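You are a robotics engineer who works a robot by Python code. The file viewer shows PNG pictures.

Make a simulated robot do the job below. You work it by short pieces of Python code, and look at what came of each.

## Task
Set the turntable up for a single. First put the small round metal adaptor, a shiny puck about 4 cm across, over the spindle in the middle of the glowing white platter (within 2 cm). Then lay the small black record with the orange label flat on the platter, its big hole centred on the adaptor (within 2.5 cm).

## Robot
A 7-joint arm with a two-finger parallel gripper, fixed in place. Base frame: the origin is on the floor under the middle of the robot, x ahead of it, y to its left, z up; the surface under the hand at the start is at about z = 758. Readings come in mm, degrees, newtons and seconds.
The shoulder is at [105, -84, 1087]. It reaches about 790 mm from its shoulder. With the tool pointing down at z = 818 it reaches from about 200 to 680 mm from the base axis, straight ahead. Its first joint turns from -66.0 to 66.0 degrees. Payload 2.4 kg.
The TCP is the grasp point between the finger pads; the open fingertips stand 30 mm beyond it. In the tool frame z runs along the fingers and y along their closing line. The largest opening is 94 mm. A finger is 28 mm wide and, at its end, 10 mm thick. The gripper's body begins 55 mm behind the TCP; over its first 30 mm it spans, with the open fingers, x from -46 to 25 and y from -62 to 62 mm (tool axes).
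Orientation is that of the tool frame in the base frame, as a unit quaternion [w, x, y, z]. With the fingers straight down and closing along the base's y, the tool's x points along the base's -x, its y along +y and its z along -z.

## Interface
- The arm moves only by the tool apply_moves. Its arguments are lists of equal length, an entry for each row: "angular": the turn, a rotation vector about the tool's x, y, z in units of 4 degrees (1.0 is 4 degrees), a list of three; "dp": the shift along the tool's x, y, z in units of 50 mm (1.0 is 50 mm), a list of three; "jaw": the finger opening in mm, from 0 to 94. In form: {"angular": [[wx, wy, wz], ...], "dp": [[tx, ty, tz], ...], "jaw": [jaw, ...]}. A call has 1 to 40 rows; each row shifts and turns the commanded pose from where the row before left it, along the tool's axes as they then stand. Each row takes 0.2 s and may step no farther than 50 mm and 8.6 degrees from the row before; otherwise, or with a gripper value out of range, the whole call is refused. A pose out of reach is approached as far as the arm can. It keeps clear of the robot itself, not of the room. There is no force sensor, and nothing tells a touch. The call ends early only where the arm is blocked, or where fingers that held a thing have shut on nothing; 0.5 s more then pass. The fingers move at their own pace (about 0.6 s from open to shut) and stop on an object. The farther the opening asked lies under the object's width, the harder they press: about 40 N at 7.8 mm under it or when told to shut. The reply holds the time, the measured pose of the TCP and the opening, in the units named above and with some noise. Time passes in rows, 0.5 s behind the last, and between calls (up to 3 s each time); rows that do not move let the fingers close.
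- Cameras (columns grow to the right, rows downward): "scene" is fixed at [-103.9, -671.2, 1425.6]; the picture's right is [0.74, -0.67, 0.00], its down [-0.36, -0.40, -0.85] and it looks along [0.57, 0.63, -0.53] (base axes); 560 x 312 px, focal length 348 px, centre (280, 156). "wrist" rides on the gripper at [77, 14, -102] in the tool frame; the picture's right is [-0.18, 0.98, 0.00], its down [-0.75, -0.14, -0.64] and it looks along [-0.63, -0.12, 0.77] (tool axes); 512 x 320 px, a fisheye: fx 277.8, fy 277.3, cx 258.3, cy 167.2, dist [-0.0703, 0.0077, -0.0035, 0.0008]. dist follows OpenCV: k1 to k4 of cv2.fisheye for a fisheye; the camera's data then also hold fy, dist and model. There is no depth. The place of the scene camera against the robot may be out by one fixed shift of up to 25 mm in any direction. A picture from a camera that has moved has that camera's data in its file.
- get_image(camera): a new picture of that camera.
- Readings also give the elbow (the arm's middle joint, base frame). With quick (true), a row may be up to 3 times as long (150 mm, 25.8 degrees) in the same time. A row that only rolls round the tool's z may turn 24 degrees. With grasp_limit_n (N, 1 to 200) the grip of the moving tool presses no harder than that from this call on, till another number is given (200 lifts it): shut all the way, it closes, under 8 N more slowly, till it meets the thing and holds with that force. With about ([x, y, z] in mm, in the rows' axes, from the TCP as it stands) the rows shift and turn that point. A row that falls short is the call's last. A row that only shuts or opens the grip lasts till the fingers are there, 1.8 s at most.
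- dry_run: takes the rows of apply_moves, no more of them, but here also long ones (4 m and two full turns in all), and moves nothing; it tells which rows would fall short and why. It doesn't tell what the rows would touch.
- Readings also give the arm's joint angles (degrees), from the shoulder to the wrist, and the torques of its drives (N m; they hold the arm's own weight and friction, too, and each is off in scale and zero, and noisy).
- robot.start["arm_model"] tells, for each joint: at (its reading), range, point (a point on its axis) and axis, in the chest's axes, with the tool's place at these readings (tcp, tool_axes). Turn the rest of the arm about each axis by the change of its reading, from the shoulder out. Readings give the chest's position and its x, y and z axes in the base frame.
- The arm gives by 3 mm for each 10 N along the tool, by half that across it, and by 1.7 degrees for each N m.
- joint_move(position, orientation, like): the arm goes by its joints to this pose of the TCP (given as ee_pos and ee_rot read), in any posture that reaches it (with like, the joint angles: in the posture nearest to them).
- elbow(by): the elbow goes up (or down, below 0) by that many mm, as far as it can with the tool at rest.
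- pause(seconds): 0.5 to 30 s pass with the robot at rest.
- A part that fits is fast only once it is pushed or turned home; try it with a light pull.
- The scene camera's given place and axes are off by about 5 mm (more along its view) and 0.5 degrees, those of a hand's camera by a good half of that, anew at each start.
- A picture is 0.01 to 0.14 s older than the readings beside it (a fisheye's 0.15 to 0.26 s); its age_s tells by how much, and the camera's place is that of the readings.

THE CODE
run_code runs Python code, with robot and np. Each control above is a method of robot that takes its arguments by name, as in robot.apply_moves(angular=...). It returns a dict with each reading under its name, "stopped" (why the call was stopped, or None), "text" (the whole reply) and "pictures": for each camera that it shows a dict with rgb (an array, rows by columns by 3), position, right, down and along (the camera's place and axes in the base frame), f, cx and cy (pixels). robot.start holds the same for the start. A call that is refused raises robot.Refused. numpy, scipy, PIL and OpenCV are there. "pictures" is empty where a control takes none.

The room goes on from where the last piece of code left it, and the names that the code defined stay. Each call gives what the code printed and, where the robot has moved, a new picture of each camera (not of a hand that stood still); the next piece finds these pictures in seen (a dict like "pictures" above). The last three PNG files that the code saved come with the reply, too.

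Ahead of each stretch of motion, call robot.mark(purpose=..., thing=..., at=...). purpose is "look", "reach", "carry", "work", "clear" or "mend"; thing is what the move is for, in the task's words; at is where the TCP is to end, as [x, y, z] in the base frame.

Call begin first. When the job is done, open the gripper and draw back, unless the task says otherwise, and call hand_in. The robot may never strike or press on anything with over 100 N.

Request:
begin()

```text
The code runs in /workdir/runs/start0.
time: 0.0
ee_pos: [346.3, 1.6, 1131.2]
ee_rot: [0.0, 0.0, 1.0, 0.001]
width: 94.1
joint angles: [38.7, -58.1, -5.2, 118.6, 0.0, 66.6, 19.3]
joint torques: [0.14, 0.21, -4.13, -4.02, 0.0, 0.03, -0.02]
elbow: [105.3, -81.8, 1411.8]
chest position: [-0.0, 0.1, 1120.8]
chest axes: [[1.0, 0.0002, 0.0], [-0.0002, 1.0, 0.0], [0.0, 0.0, 1.0]]
at 0 s; pictures: scene, wrist
```

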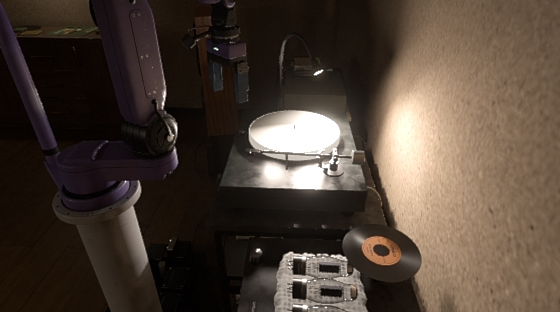

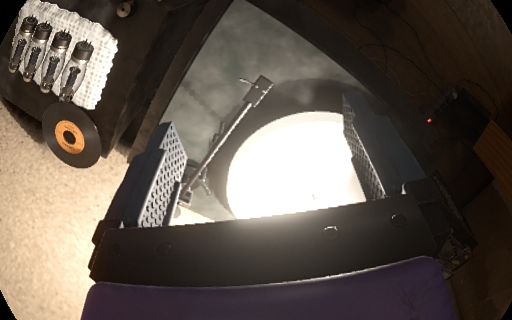

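```python
from PIL import Image
import cv2, json
s=robot.start
print({k:(v if k!='pictures' else None) for k,v in s.items()})
for c,p in s['pictures'].items():
    print(c,{k:v for k,v in p.items() if k!='rgb'})
    im=Image.fromarray(p['rgb']); im.resize((im.width*3,im.height*3),Image.LANCZOS).save(c+'0.png')
```

```text
{'stopped': None, 'text': 'time: 0.0\nee_pos: [346.3, 1.6, 1131.2]\nee_rot: [0.0, 0.0, 1.0, 0.001]\nwidth: 94.1\njoint angles: [38.7, -58.1, -5.2, 118.6, 0.0, 66.6, 19.3]\njoint torques: [0.14, 0.21, -4.13, -4.02, 0.0, 0.03, -0.02]\nelbow: [105.3, -81.8, 1411.8]\nchest position: [-0.0, 0.1, 1120.8]\nchest axes: [[1.0, 0.0002, 0.0], [-0.0002, 1.0, 0.0], [0.0, 0.0, 1.0]]', 'time': 0.0, 'ee_pos': [346.3, 1.6, 1131.2], 'ee_rot': [0.0, 0.0, 1.0, 0.001], 'width': 94.1, 'joint angles': [38.7, -58.1, -5.2, 118.6, 0.0, 66.6, 19.3], 'joint torques': [0.14, 0.21, -4.13, -4.02, 0.0, 0.03, -0.02], 'elbow': [105.3, -81.8, 1411.8], 'chest position': [-0.0, 0.1, 1120.8], 'chest axes': [[1.0, 0.0002, 0.0], [-0.0002, 1.0, 0.0], [0.0, 0.0, 1.0]], 'pictures': None, 'arm_model': {'at': [38.71, -58.06, -5.19, 118.59, 0.0, 66.6, 19.33], 'range': [[-64.0, 64.0], [-129.0, 129.0], [-84.0, 118.0], [2.0, 147.0], [-164.0, 164.0], [-115.0, 115.0], [-172.0, 172.0]], 'point': [[0.0, 0.0, -113.0], [104.6, -83.8, -33.0], [104.6, -83.8, 0.0], [104.6, -83.8, 292.4], [189.0, -54.1, 282.6], [347.3, 1.4, 210.0], [347.3, 1.4, 147.0]], 'axis': [[0.0, 0.0, -1.0], [0.0, 0.0, -1.0], [-0.3314, 0.9435, 0.0], [-0.3314, 0.9435, 0.0], [0.8659, 0.3041, -0.3971], [-0.3314, 0.9435, -0.0001], [0.0001, 0.0, -1.0]], 'slides': [False, False, False, False, False, False, False], 'tcp': [347.3, 1.4, 12.0], 'tool_axes': [[-1.0, -0.0003, -0.0001], [-0.0003, 1.0, 0.0], [0.0001, 0.0, -1.0]]}}
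scene {'position': array([-103.9, -671.2, 1425.6]), 'right': array([ 0.7428, -0.6695,  0.    ]), 'down': array([-0.3561, -0.3951, -0.8468]), 'along': array([ 0.5669,  0.6291, -0.5318]), 'f': 347.6, 'cx': 280.0, 'cy': 156.0, 'age_s': 0.101}
wrist {'position': array([ 268.9,   16.2, 1234.6]), 'right': array([0.1842, 0.9829, 0.0013]), 'down': array([ 0.7538, -0.1421,  0.6415]), 'along': array([ 0.6308, -0.1172, -0.7671]), 'f': 277.8, 'cx': 258.3, 'cy': 167.2, 'fy': 277.3, 'dist': array([-0.0703,  0.0077, -0.0035,  0.0008]), 'model': 'fisheye', 'age_s': 0.19}
at 0 s; pictures: scene0.png, wrist0.png
```

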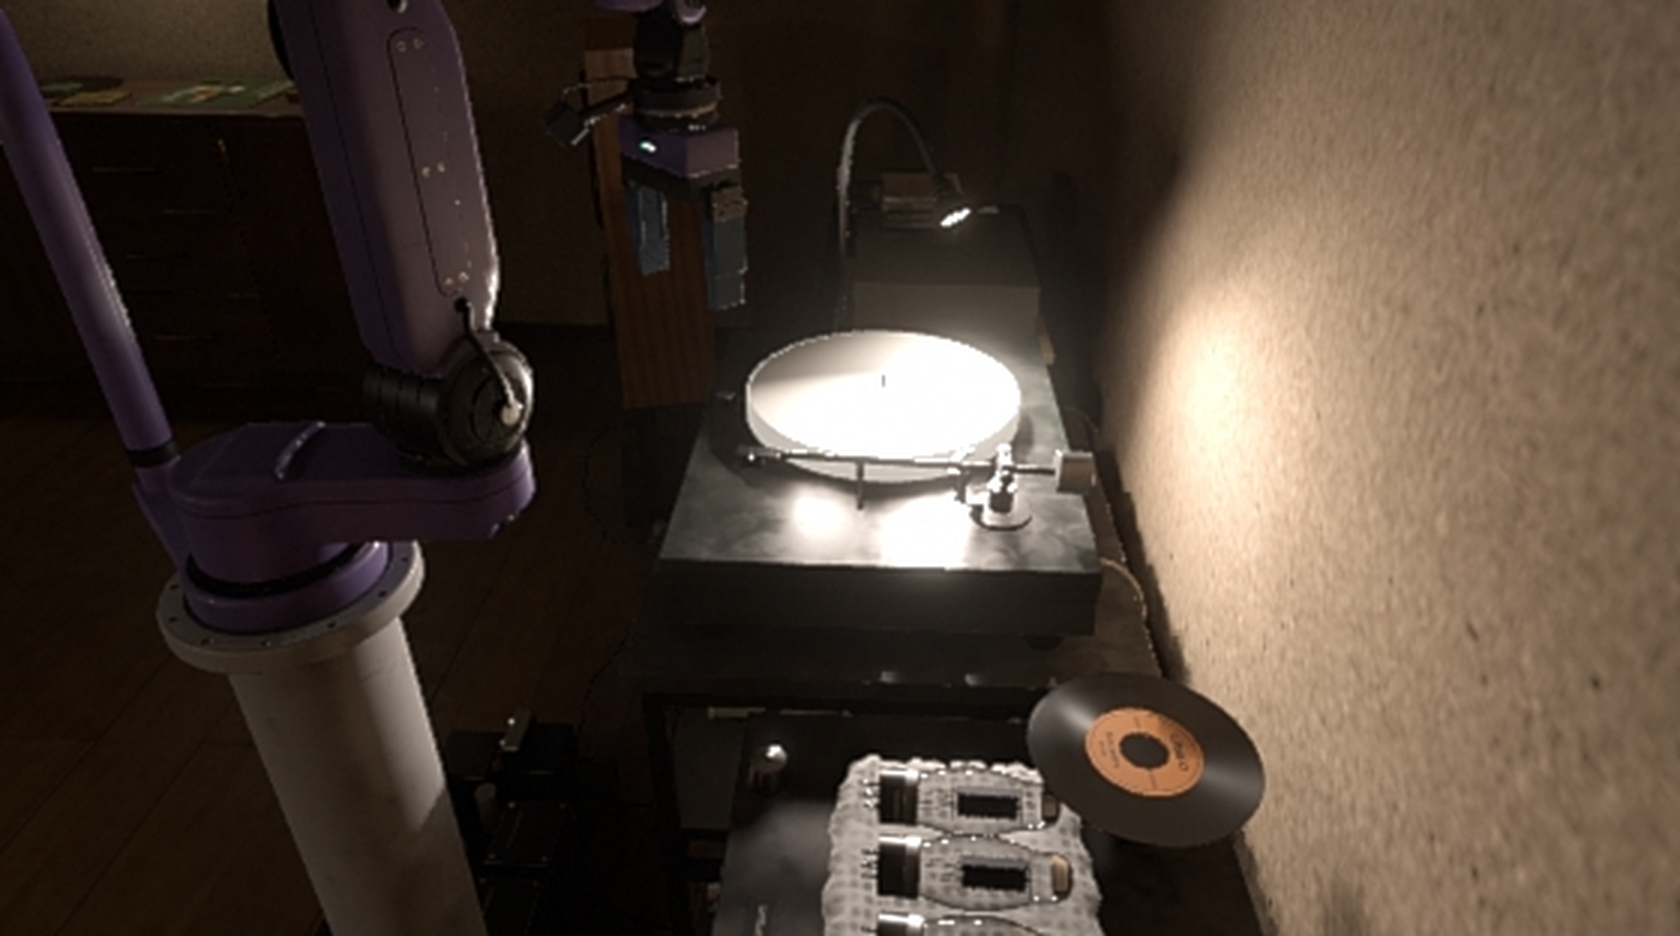

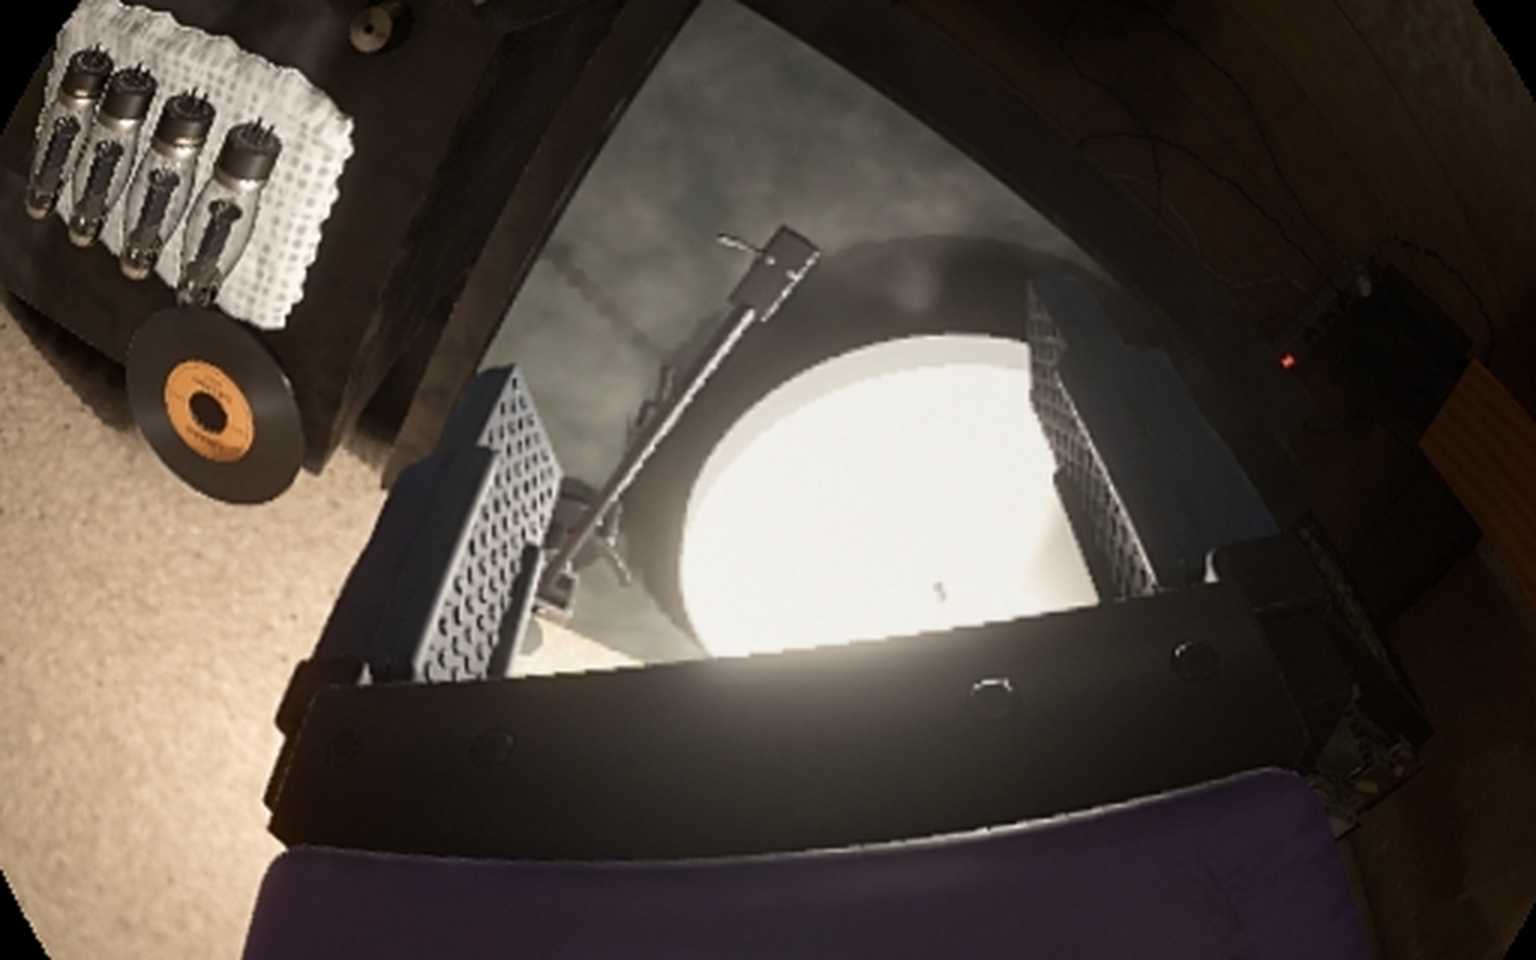

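```python
from scipy.spatial.transform import Rotation as Rot
def grab(c,n=6):
    ps=[robot.get_image(camera=c)['pictures'][c] for i in range(n)]
    p=dict(ps[-1]); p['rgb']=np.mean([q['rgb'].astype(float) for q in ps],0)
    for k in ['position','right','down','along']: p[k]=np.mean([q[k] for q in ps],0)
    return p
def ray(p,u,v):
    if 'dist' in p:
        K=np.array([[p['f'],0,p['cx']],[0,p['fy'],p['cy']],[0,0,1.]])
        x=(u-p['cx'])/p['f'];y=(v-p['cy'])/p['fy'];td=np.hypot(x,y);t=td;k=p['dist']
        for i in range(30): t=td/(1+k[0]*t**2+k[1]*t**4+k[2]*t**6+k[3]*t**8)
        d=np.array([np.sin(t)*x/td,np.sin(t)*y/td,np.cos(t)])
    else: d=np.array([(u-p['cx'])/p['f'],(v-p['cy'])/p['f'],1])
    d=d[0]*p['right']+d[1]*p['down']+d[2]*p['along']
    return np.array(p['position']),d/np.linalg.norm(d)
def proj(p,P):
    P=np.atleast_2d(P)-p['position']; x=P@p['right'];y=P@p['down'];z=P@p['along']
    if 'dist' in p:
        r=np.hypot(x,y);t=np.arctan2(r,z);k=p['dist'];td=t*(1+k[0]*t**2+k[1]*t**4+k[2]*t**6+k[3]*t**8)
        return np.c_[p['cx']+p['f']*td*x/r,p['cy']+p['fy']*td*y/r]
    return np.c_[p['cx']+p['f']*x/z,p['cy']+p['f']*y/z]
def tri(*rs):
    A=np.zeros((3,3));b=np.zeros(3)
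    for o,d in rs:
        M=np.eye(3)-np.outer(d,d);A+=M;b+=M@o
    P=np.linalg.solve(A,b)
    return P.round(1),[round(np.linalg.norm(np.cross(P-o,d)),1) for o,d in rs]
def atz(p,u,v,z):
    o,d=ray(p,u,v);return o+d*(z-o[2])/d[2]
def crop(p,box,sc,name,g=1.0,pts=None):
    a=(255*(np.clip(p['rgb'],0,255)/255.)**g).astype(np.uint8)
    im=Image.fromarray(a).crop(box); im=im.resize((im.width*sc,im.height*sc),Image.BICUBIC)
    a=np.array(im)
    st=10 if (box[2]-box[0])<150 else 50
    for u in range(-(-box[0]//st)*st,box[2],st):
        x=int((u-box[0]+.5)*sc);cv2.line(a,(x,0),(x,8),(0,255,0),1);cv2.putText(a,str(u),(x-10,20),0,.4,(0,255,0))
    for v in range(-(-box[1]//st)*st,box[3],st):
        y=int((v-box[1]+.5)*sc);cv2.line(a,(0,y),(8,y),(0,255,0),1);cv2.putText(a,str(v),(10,y+4),0,.4,(0,255,0))
    if pts is not None:
        for u,v in pts: cv2.circle(a,(int((u-box[0]+.5)*sc),int((v-box[1]+.5)*sc)),1,(255,0,0),-1)
    Image.fromarray(a).save(name)
S0=grab('scene',10);W0=grab('wrist',10)
crop(S0,(200,190,450,312),6,'a.png',0.5)
crop(W0,(0,0,200,180),6,'b.png',0.5)
crop(S0,(0,0,560,312),3,'c.png',0.5)
```

```text
at 0 s; pictures: a.png, b.png, c.png
```

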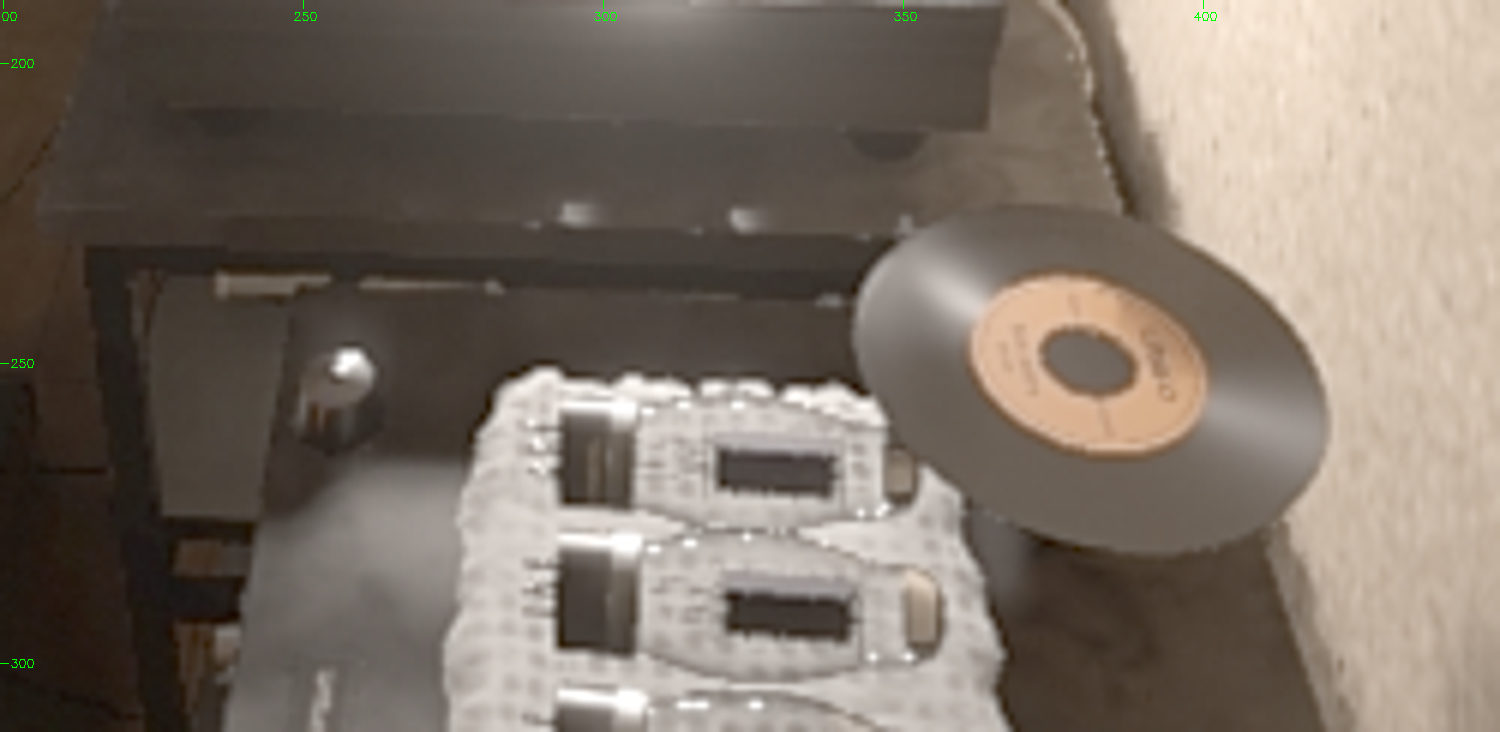

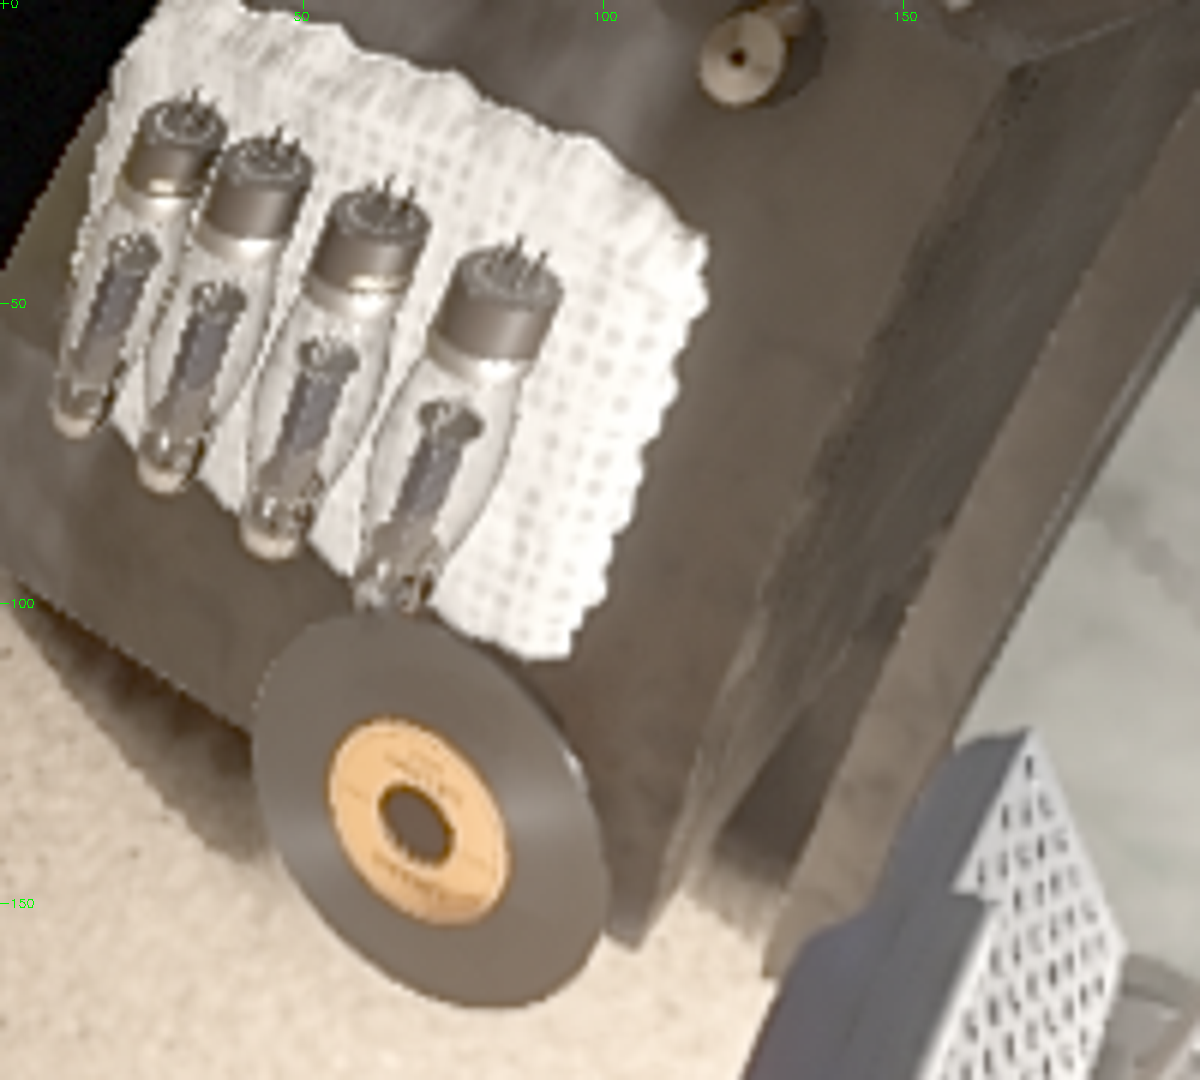

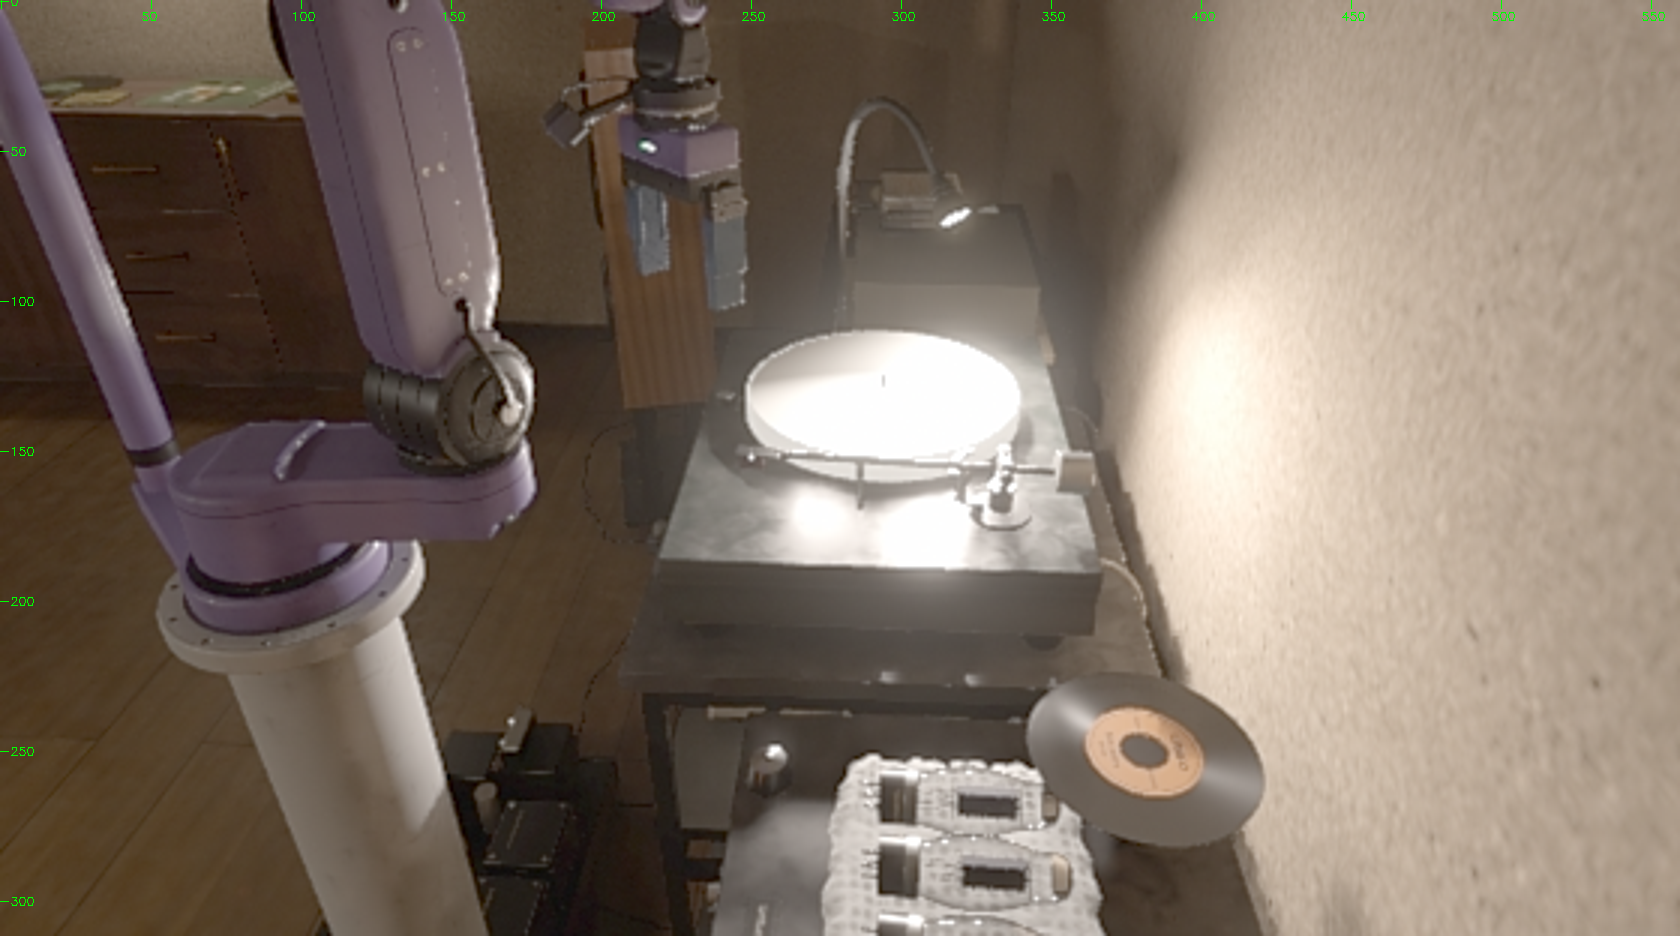

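```python
print('adaptor top',tri(ray(S0,256,252),ray(W0,122.6,9.2)))
print('record',tri(ray(S0,380.8,249.7),ray(W0,69,136.8)))
print('spindle top',tri(ray(S0,294.2,124.5),ray(W0,313.5,199.5)))
print('plinth corner',tri(ray(S0,220,186),ray(W0,237,-3)))
print('amp corner',tri(ray(S0,290.5,251),ray(W0,117,39)))
crop(S0,(235,95,375,195),10,'a.png',1.5)
crop(W0,(200,90,380,230),8,'b.png',2.5)
crop(S0,(235,232,285,277),20,'c.png',0.6)
```

```text
adaptor top (array([ 244.2, -207.3,  796.2]), [np.float64(5.2), np.float64(5.2)])
record (array([ 435.3, -416.3,  836.1]), [np.float64(5.2), np.float64(5.2)])
spindle top (array([609.7,  46.8, 916.6]), [np.float64(5.6), np.float64(5.6)])
plinth corner (array([281.8, -12. , 862.5]), [np.float64(6.3), np.float64(6.3)])
amp corner (array([ 304. , -248.8,  783.8]), [np.float64(5.6), np.float64(5.6)])
at 0 s; pictures: a.png, b.png, c.png
```

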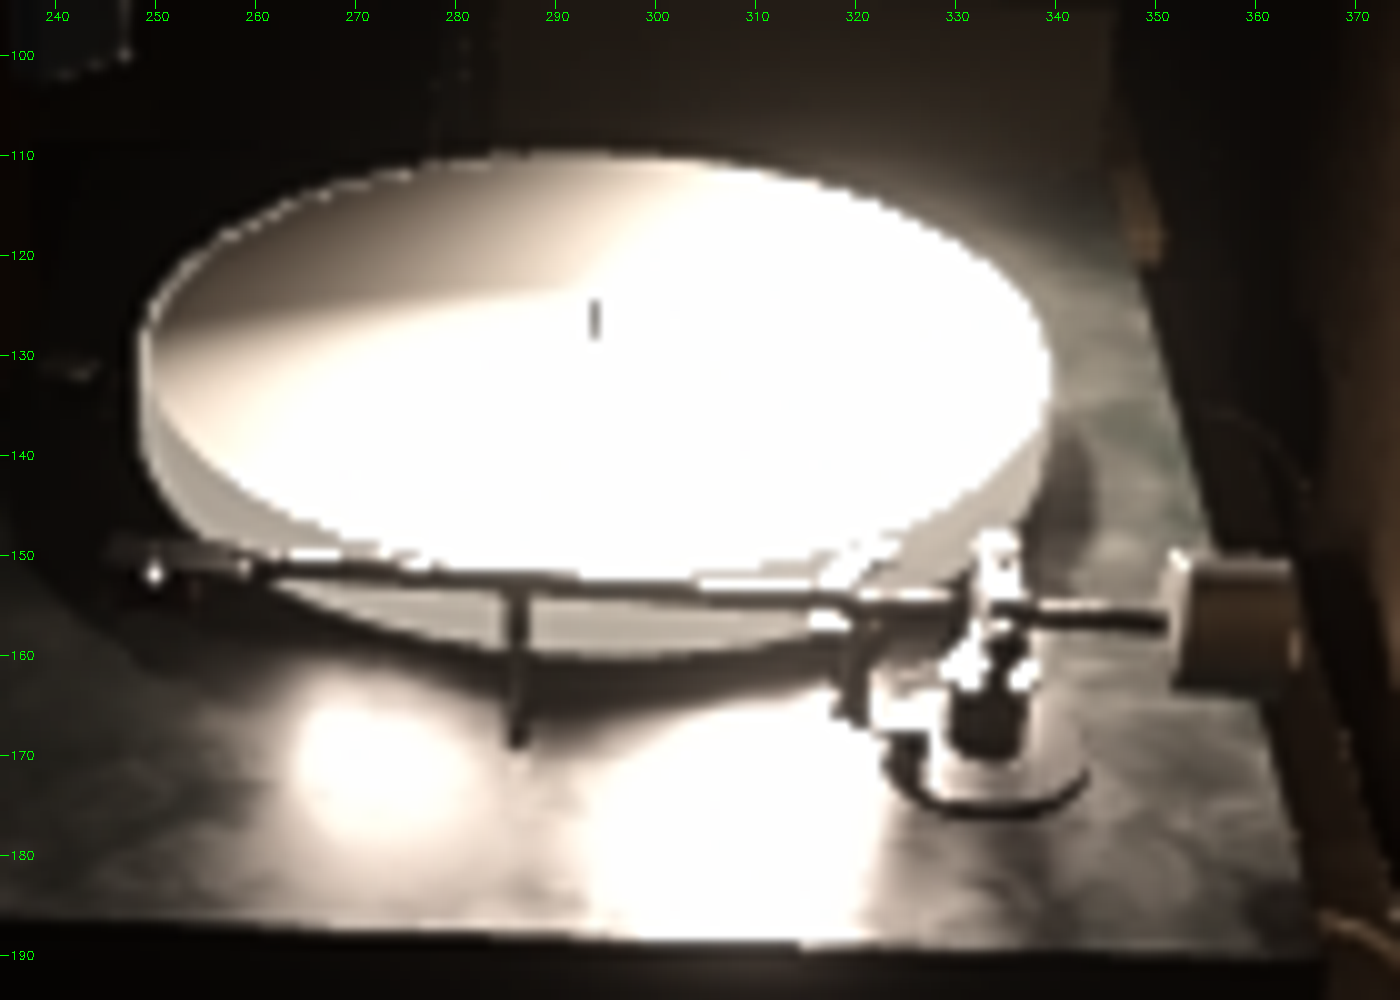

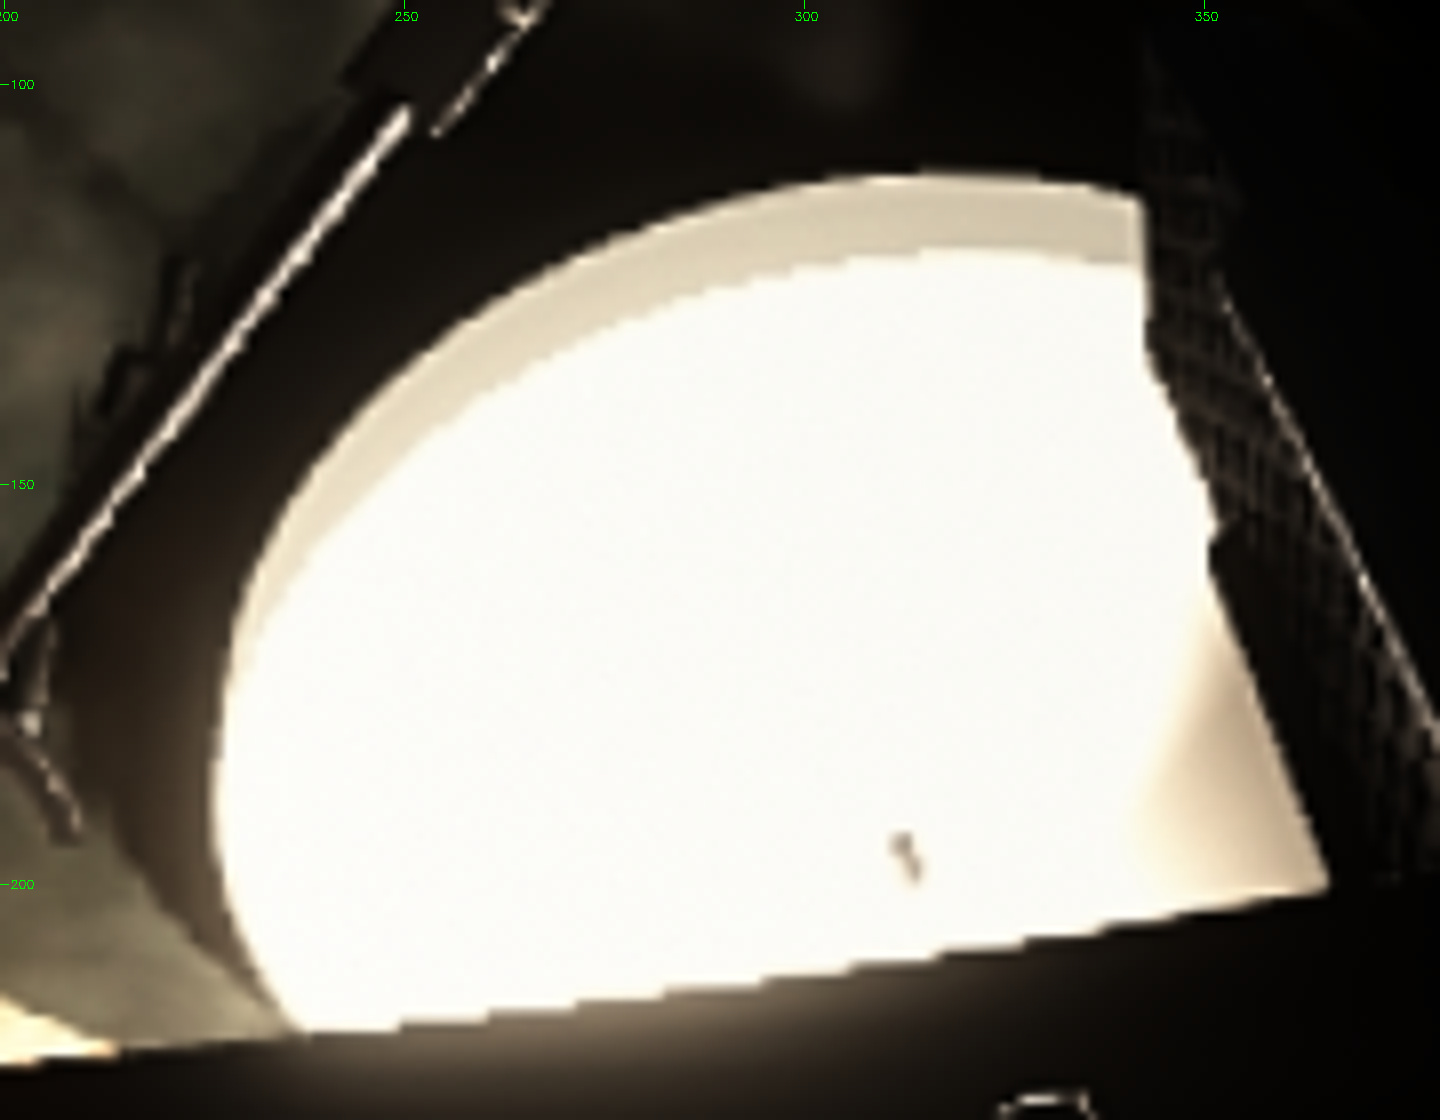

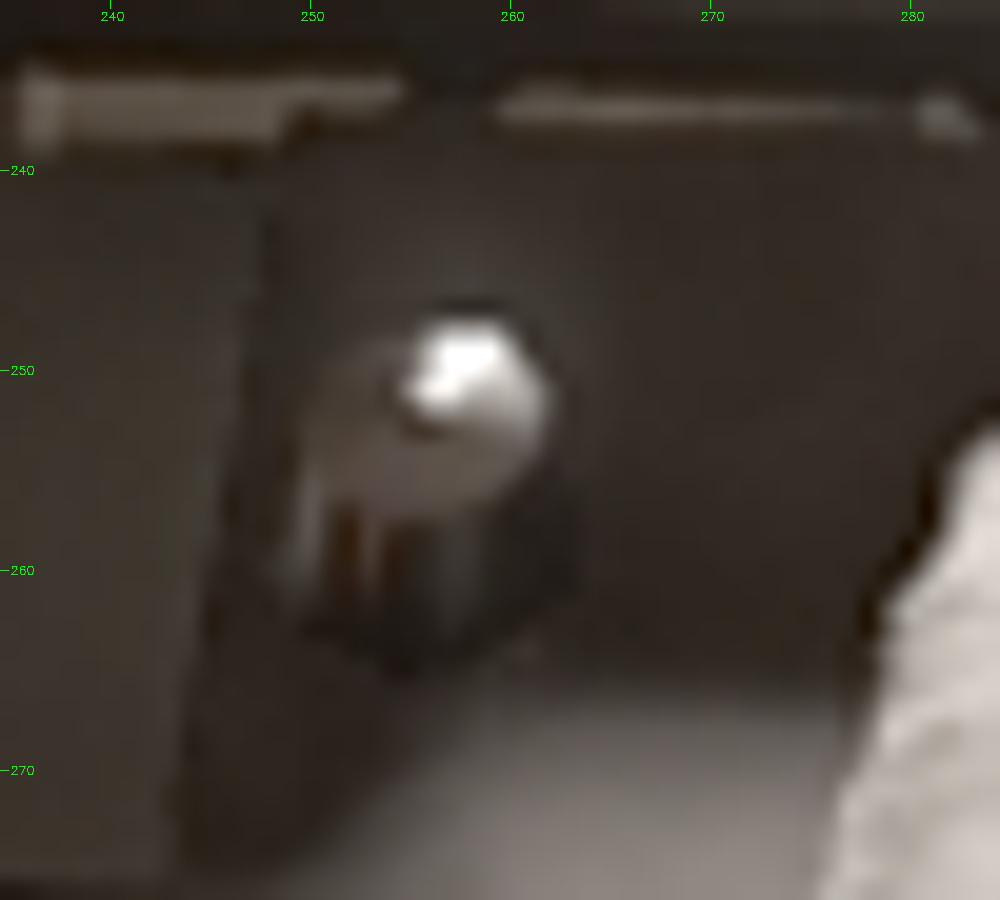

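```python
def Rq(q): return Rot.from_quat([q[1],q[2],q[3],q[0]]).as_matrix()
P0=np.array(s['ee_pos']);R0=Rq(s['ee_rot'])
def fingerpts(P,R,w):
    return np.array([P+R@np.array([x,sg*(w/2+t),30]) for sg in(-1,1) for t in(0,10) for x in(-14,14)])
fp=fingerpts(P0,R0,94)
print(proj(S0,fp).round(1));print(proj(W0,fp).round(1))
crop(S0,(175,20,265,110),12,'a.png',0.5,proj(S0,fp))
crop(W0,(100,70,430,240),5,'b.png',0.5,proj(W0,fp))
for uv in [(272,171),(307,178)]:
    o,d=ray(S0,*uv);Q=atz(S0,*uv,862);d2=d*[1,1,-1]
    print(Q,tri((Q,d2),ray(S0,318,72)))
```

```text
[[248.9  98.3]
 [239.4 101.4]
 [251.5  99.5]
 [242.  102.7]
 [226.3  87.5]
 [217.1  90.2]
 [224.1  86.4]
 [214.9  89.1]]
[[187.5 154.3]
 [172.2 116.1]
 [173.3 156.8]
 [157.2 119.7]
 [341.  131.1]
 [339.4  88.2]
 [356.8 129.1]
 [356.7  86.5]]
[426.07856778 -48.97650141 862.        ] (array([ 650.9,   99.3, 1055.5]), [np.float64(76.1), np.float64(76.1)])
[ 475.74400527 -139.66502152  862.        ] (array([ 693. ,   47.7, 1067.7]), [np.float64(8.8), np.float64(8.8)])
at 0 s; pictures: a.png, b.png
```

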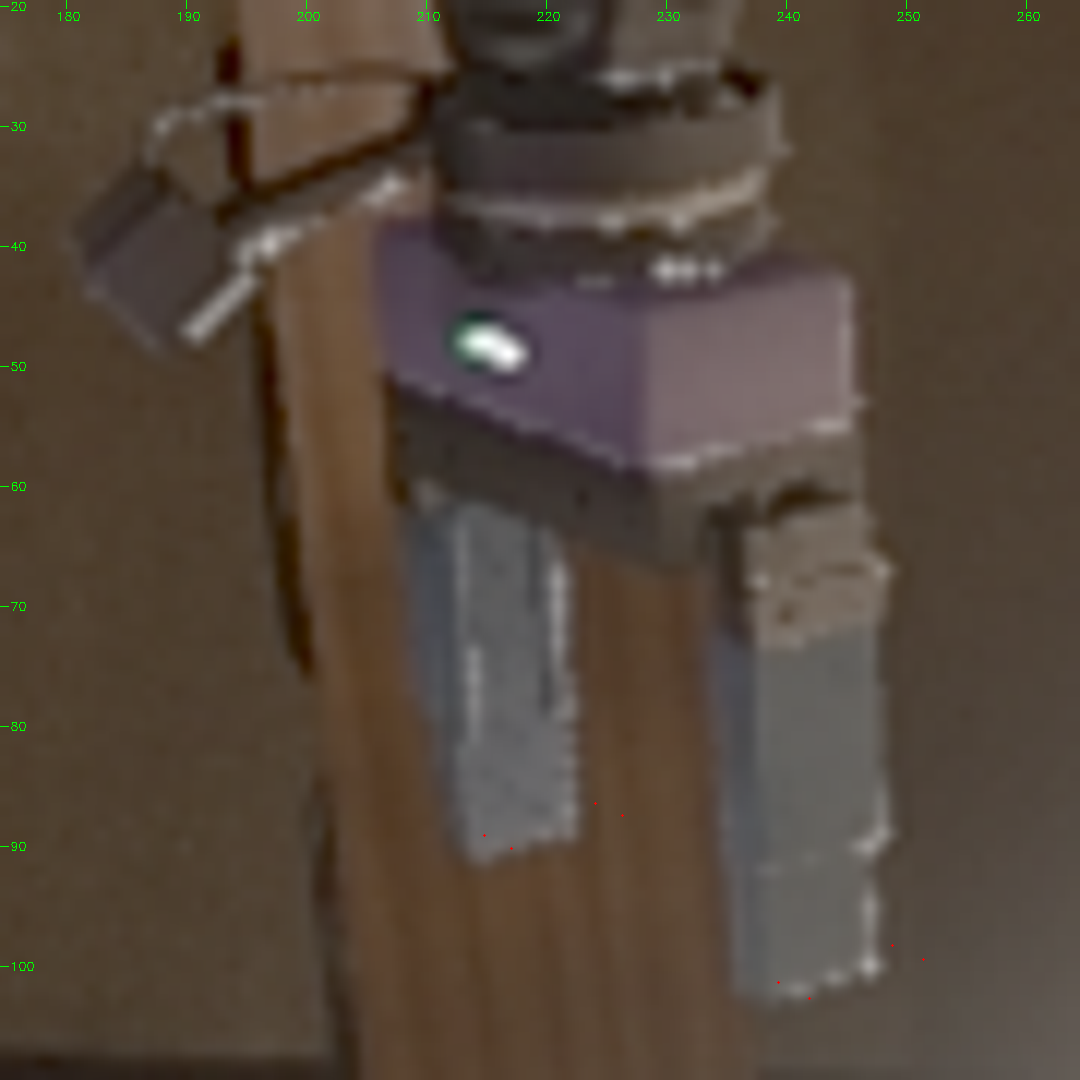

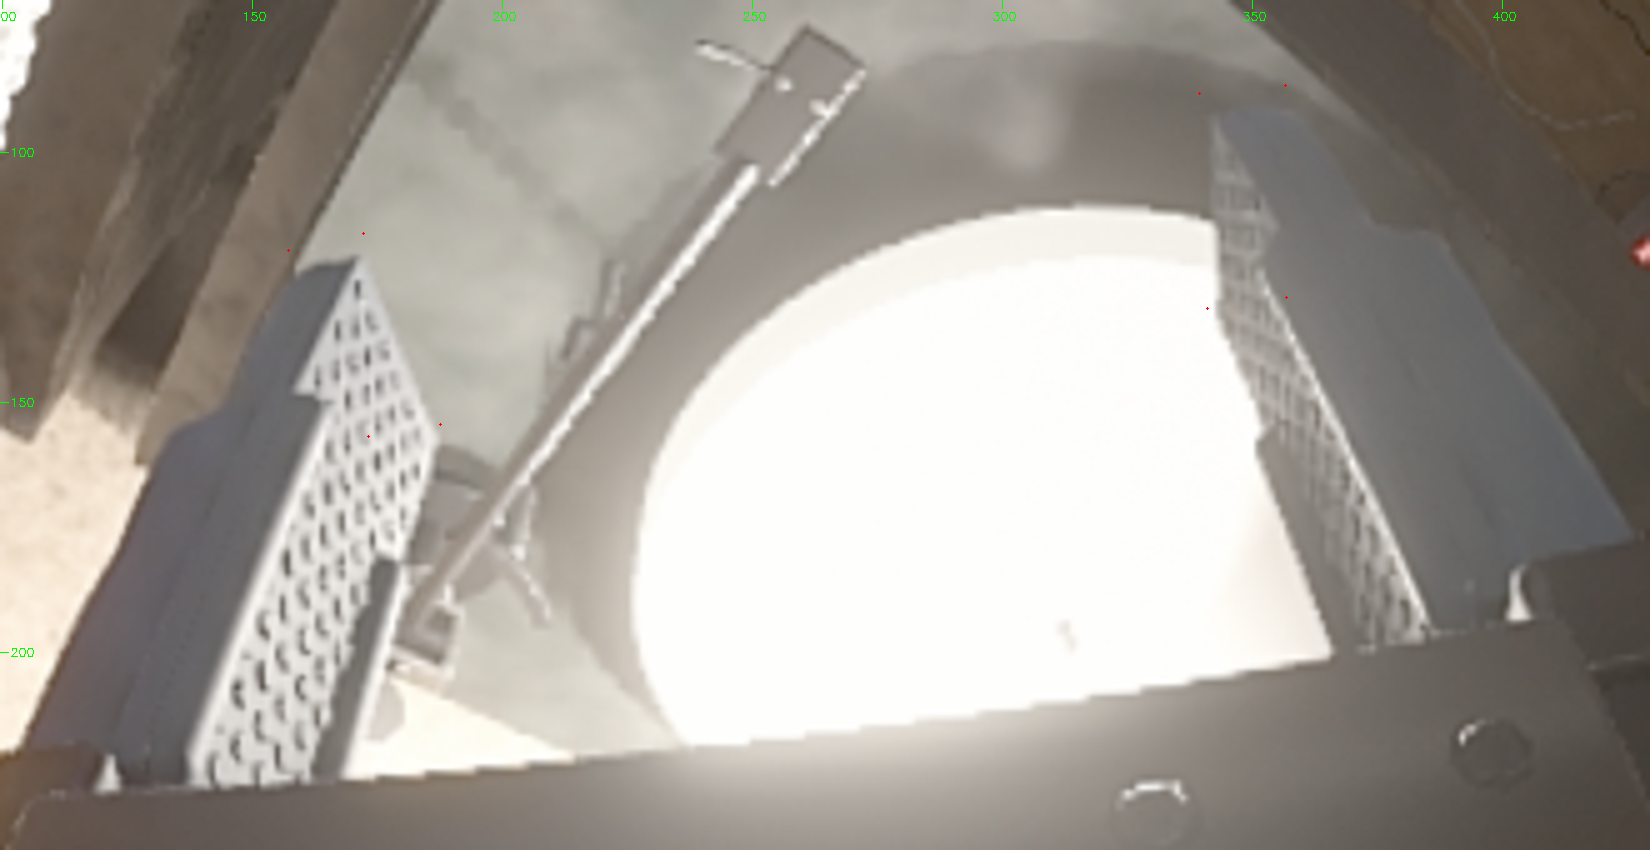

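```python
from scipy.spatial.transform import Slerp
from scipy.optimize import least_squares
D0=np.diag([-1.,1,-1])
def Rdown(psi,al): return Rot.from_euler('z',psi,degrees=True).as_matrix()@Rot.from_euler('y',-al,degrees=True).as_matrix()@D0
def Rside(psi,tilt,up=1):
    ps,t=np.radians([psi,tilt]); z=np.array([np.cos(ps)*np.cos(t),np.sin(ps)*np.cos(t),-np.sin(t)])
    y=up*np.array([np.cos(ps)*np.sin(t),np.sin(ps)*np.sin(t),np.cos(t)]); return np.c_[np.cross(y,z),y,z]
def rows(poses,P,R):
    A=[];D=[];J=[]
    for P2,R2,j in poses:
        D.append((R.T@(np.array(P2,float)-P)/50).tolist());A.append((Rot.from_matrix(R.T@R2).as_rotvec(degrees=True)/4).tolist());J.append(float(j))
        P=np.array(P2,float);R=R2
    return dict(angular=A,dp=D,jaw=J)
cmd=[P0.copy(),D0.copy(),94.]
def dry(poses):
    r=robot.dry_run(**rows(poses,cmd[0],cmd[1]));return r['text']
for psi in(-30,-15,0,15):
    R=Rdown(psi,25)
    print(psi,dry([([240,-205,930],R,70),([238,-203,802],R,70),([240,-203,980],R,70),([603,47,990],Rdown(0,25),70),([603,47,935],Rdown(0,25),70)]))
def ortho(p,z,box,sc,name,g=.5):
    xs=np.arange(box[0],box[1],1/sc);ys=np.arange(box[3],box[2],-1/sc)
    X,Y=np.meshgrid(xs,ys);uv=proj(p,np.c_[X.ravel(),Y.ravel(),np.full(X.size,z)]).astype(np.float32)
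    a=cv2.remap(p['rgb'].astype(np.float32),uv[:,0].reshape(X.shape),uv[:,1].reshape(X.shape),cv2.INTER_CUBIC)
    a=(255*(np.clip(a,0,255)/255)**g).astype(np.uint8).copy()
    st=50 if box[1]-box[0]>150 else 10
    for x in range(-(-box[0]//st)*st,box[1],st):
        cv2.putText(a,str(x),(int((x-box[0])*sc)-12,12),0,.4,(0,255,0))
        for y in range(-(-box[2]//st)*st,box[3],st):
            cv2.circle(a,(int((x-box[0])*sc),int((box[3]-y)*sc)),1,(0,255,0),-1)
    for y in range(-(-box[2]//st)*st,box[3],st): cv2.putText(a,str(y),(0,int((box[3]-y)*sc)+4),0,.4,(0,255,0))
    Image.fromarray(a).save(name)
ortho(W0,862,(200,850,-350,300),1.6,'a.png',.8)
ortho(S0,862,(200,950,-350,400),1.4,'b.png',.6)
ortho(W0,768,(50,650,-650,-50),1.6,'c.png',.5)
```

```text
-30 would fall short: row 2 (row 2: joint 2, 7 at its end (1 is at the shoulder); short by 21.0 mm and 0.0 degrees; another posture of the arm reaches the last pose)
-15 every row is in reach
0 every row is in reach
15 every row is in reach
at 0 s; pictures: scene, wrist, a.png, b.png, c.png
```

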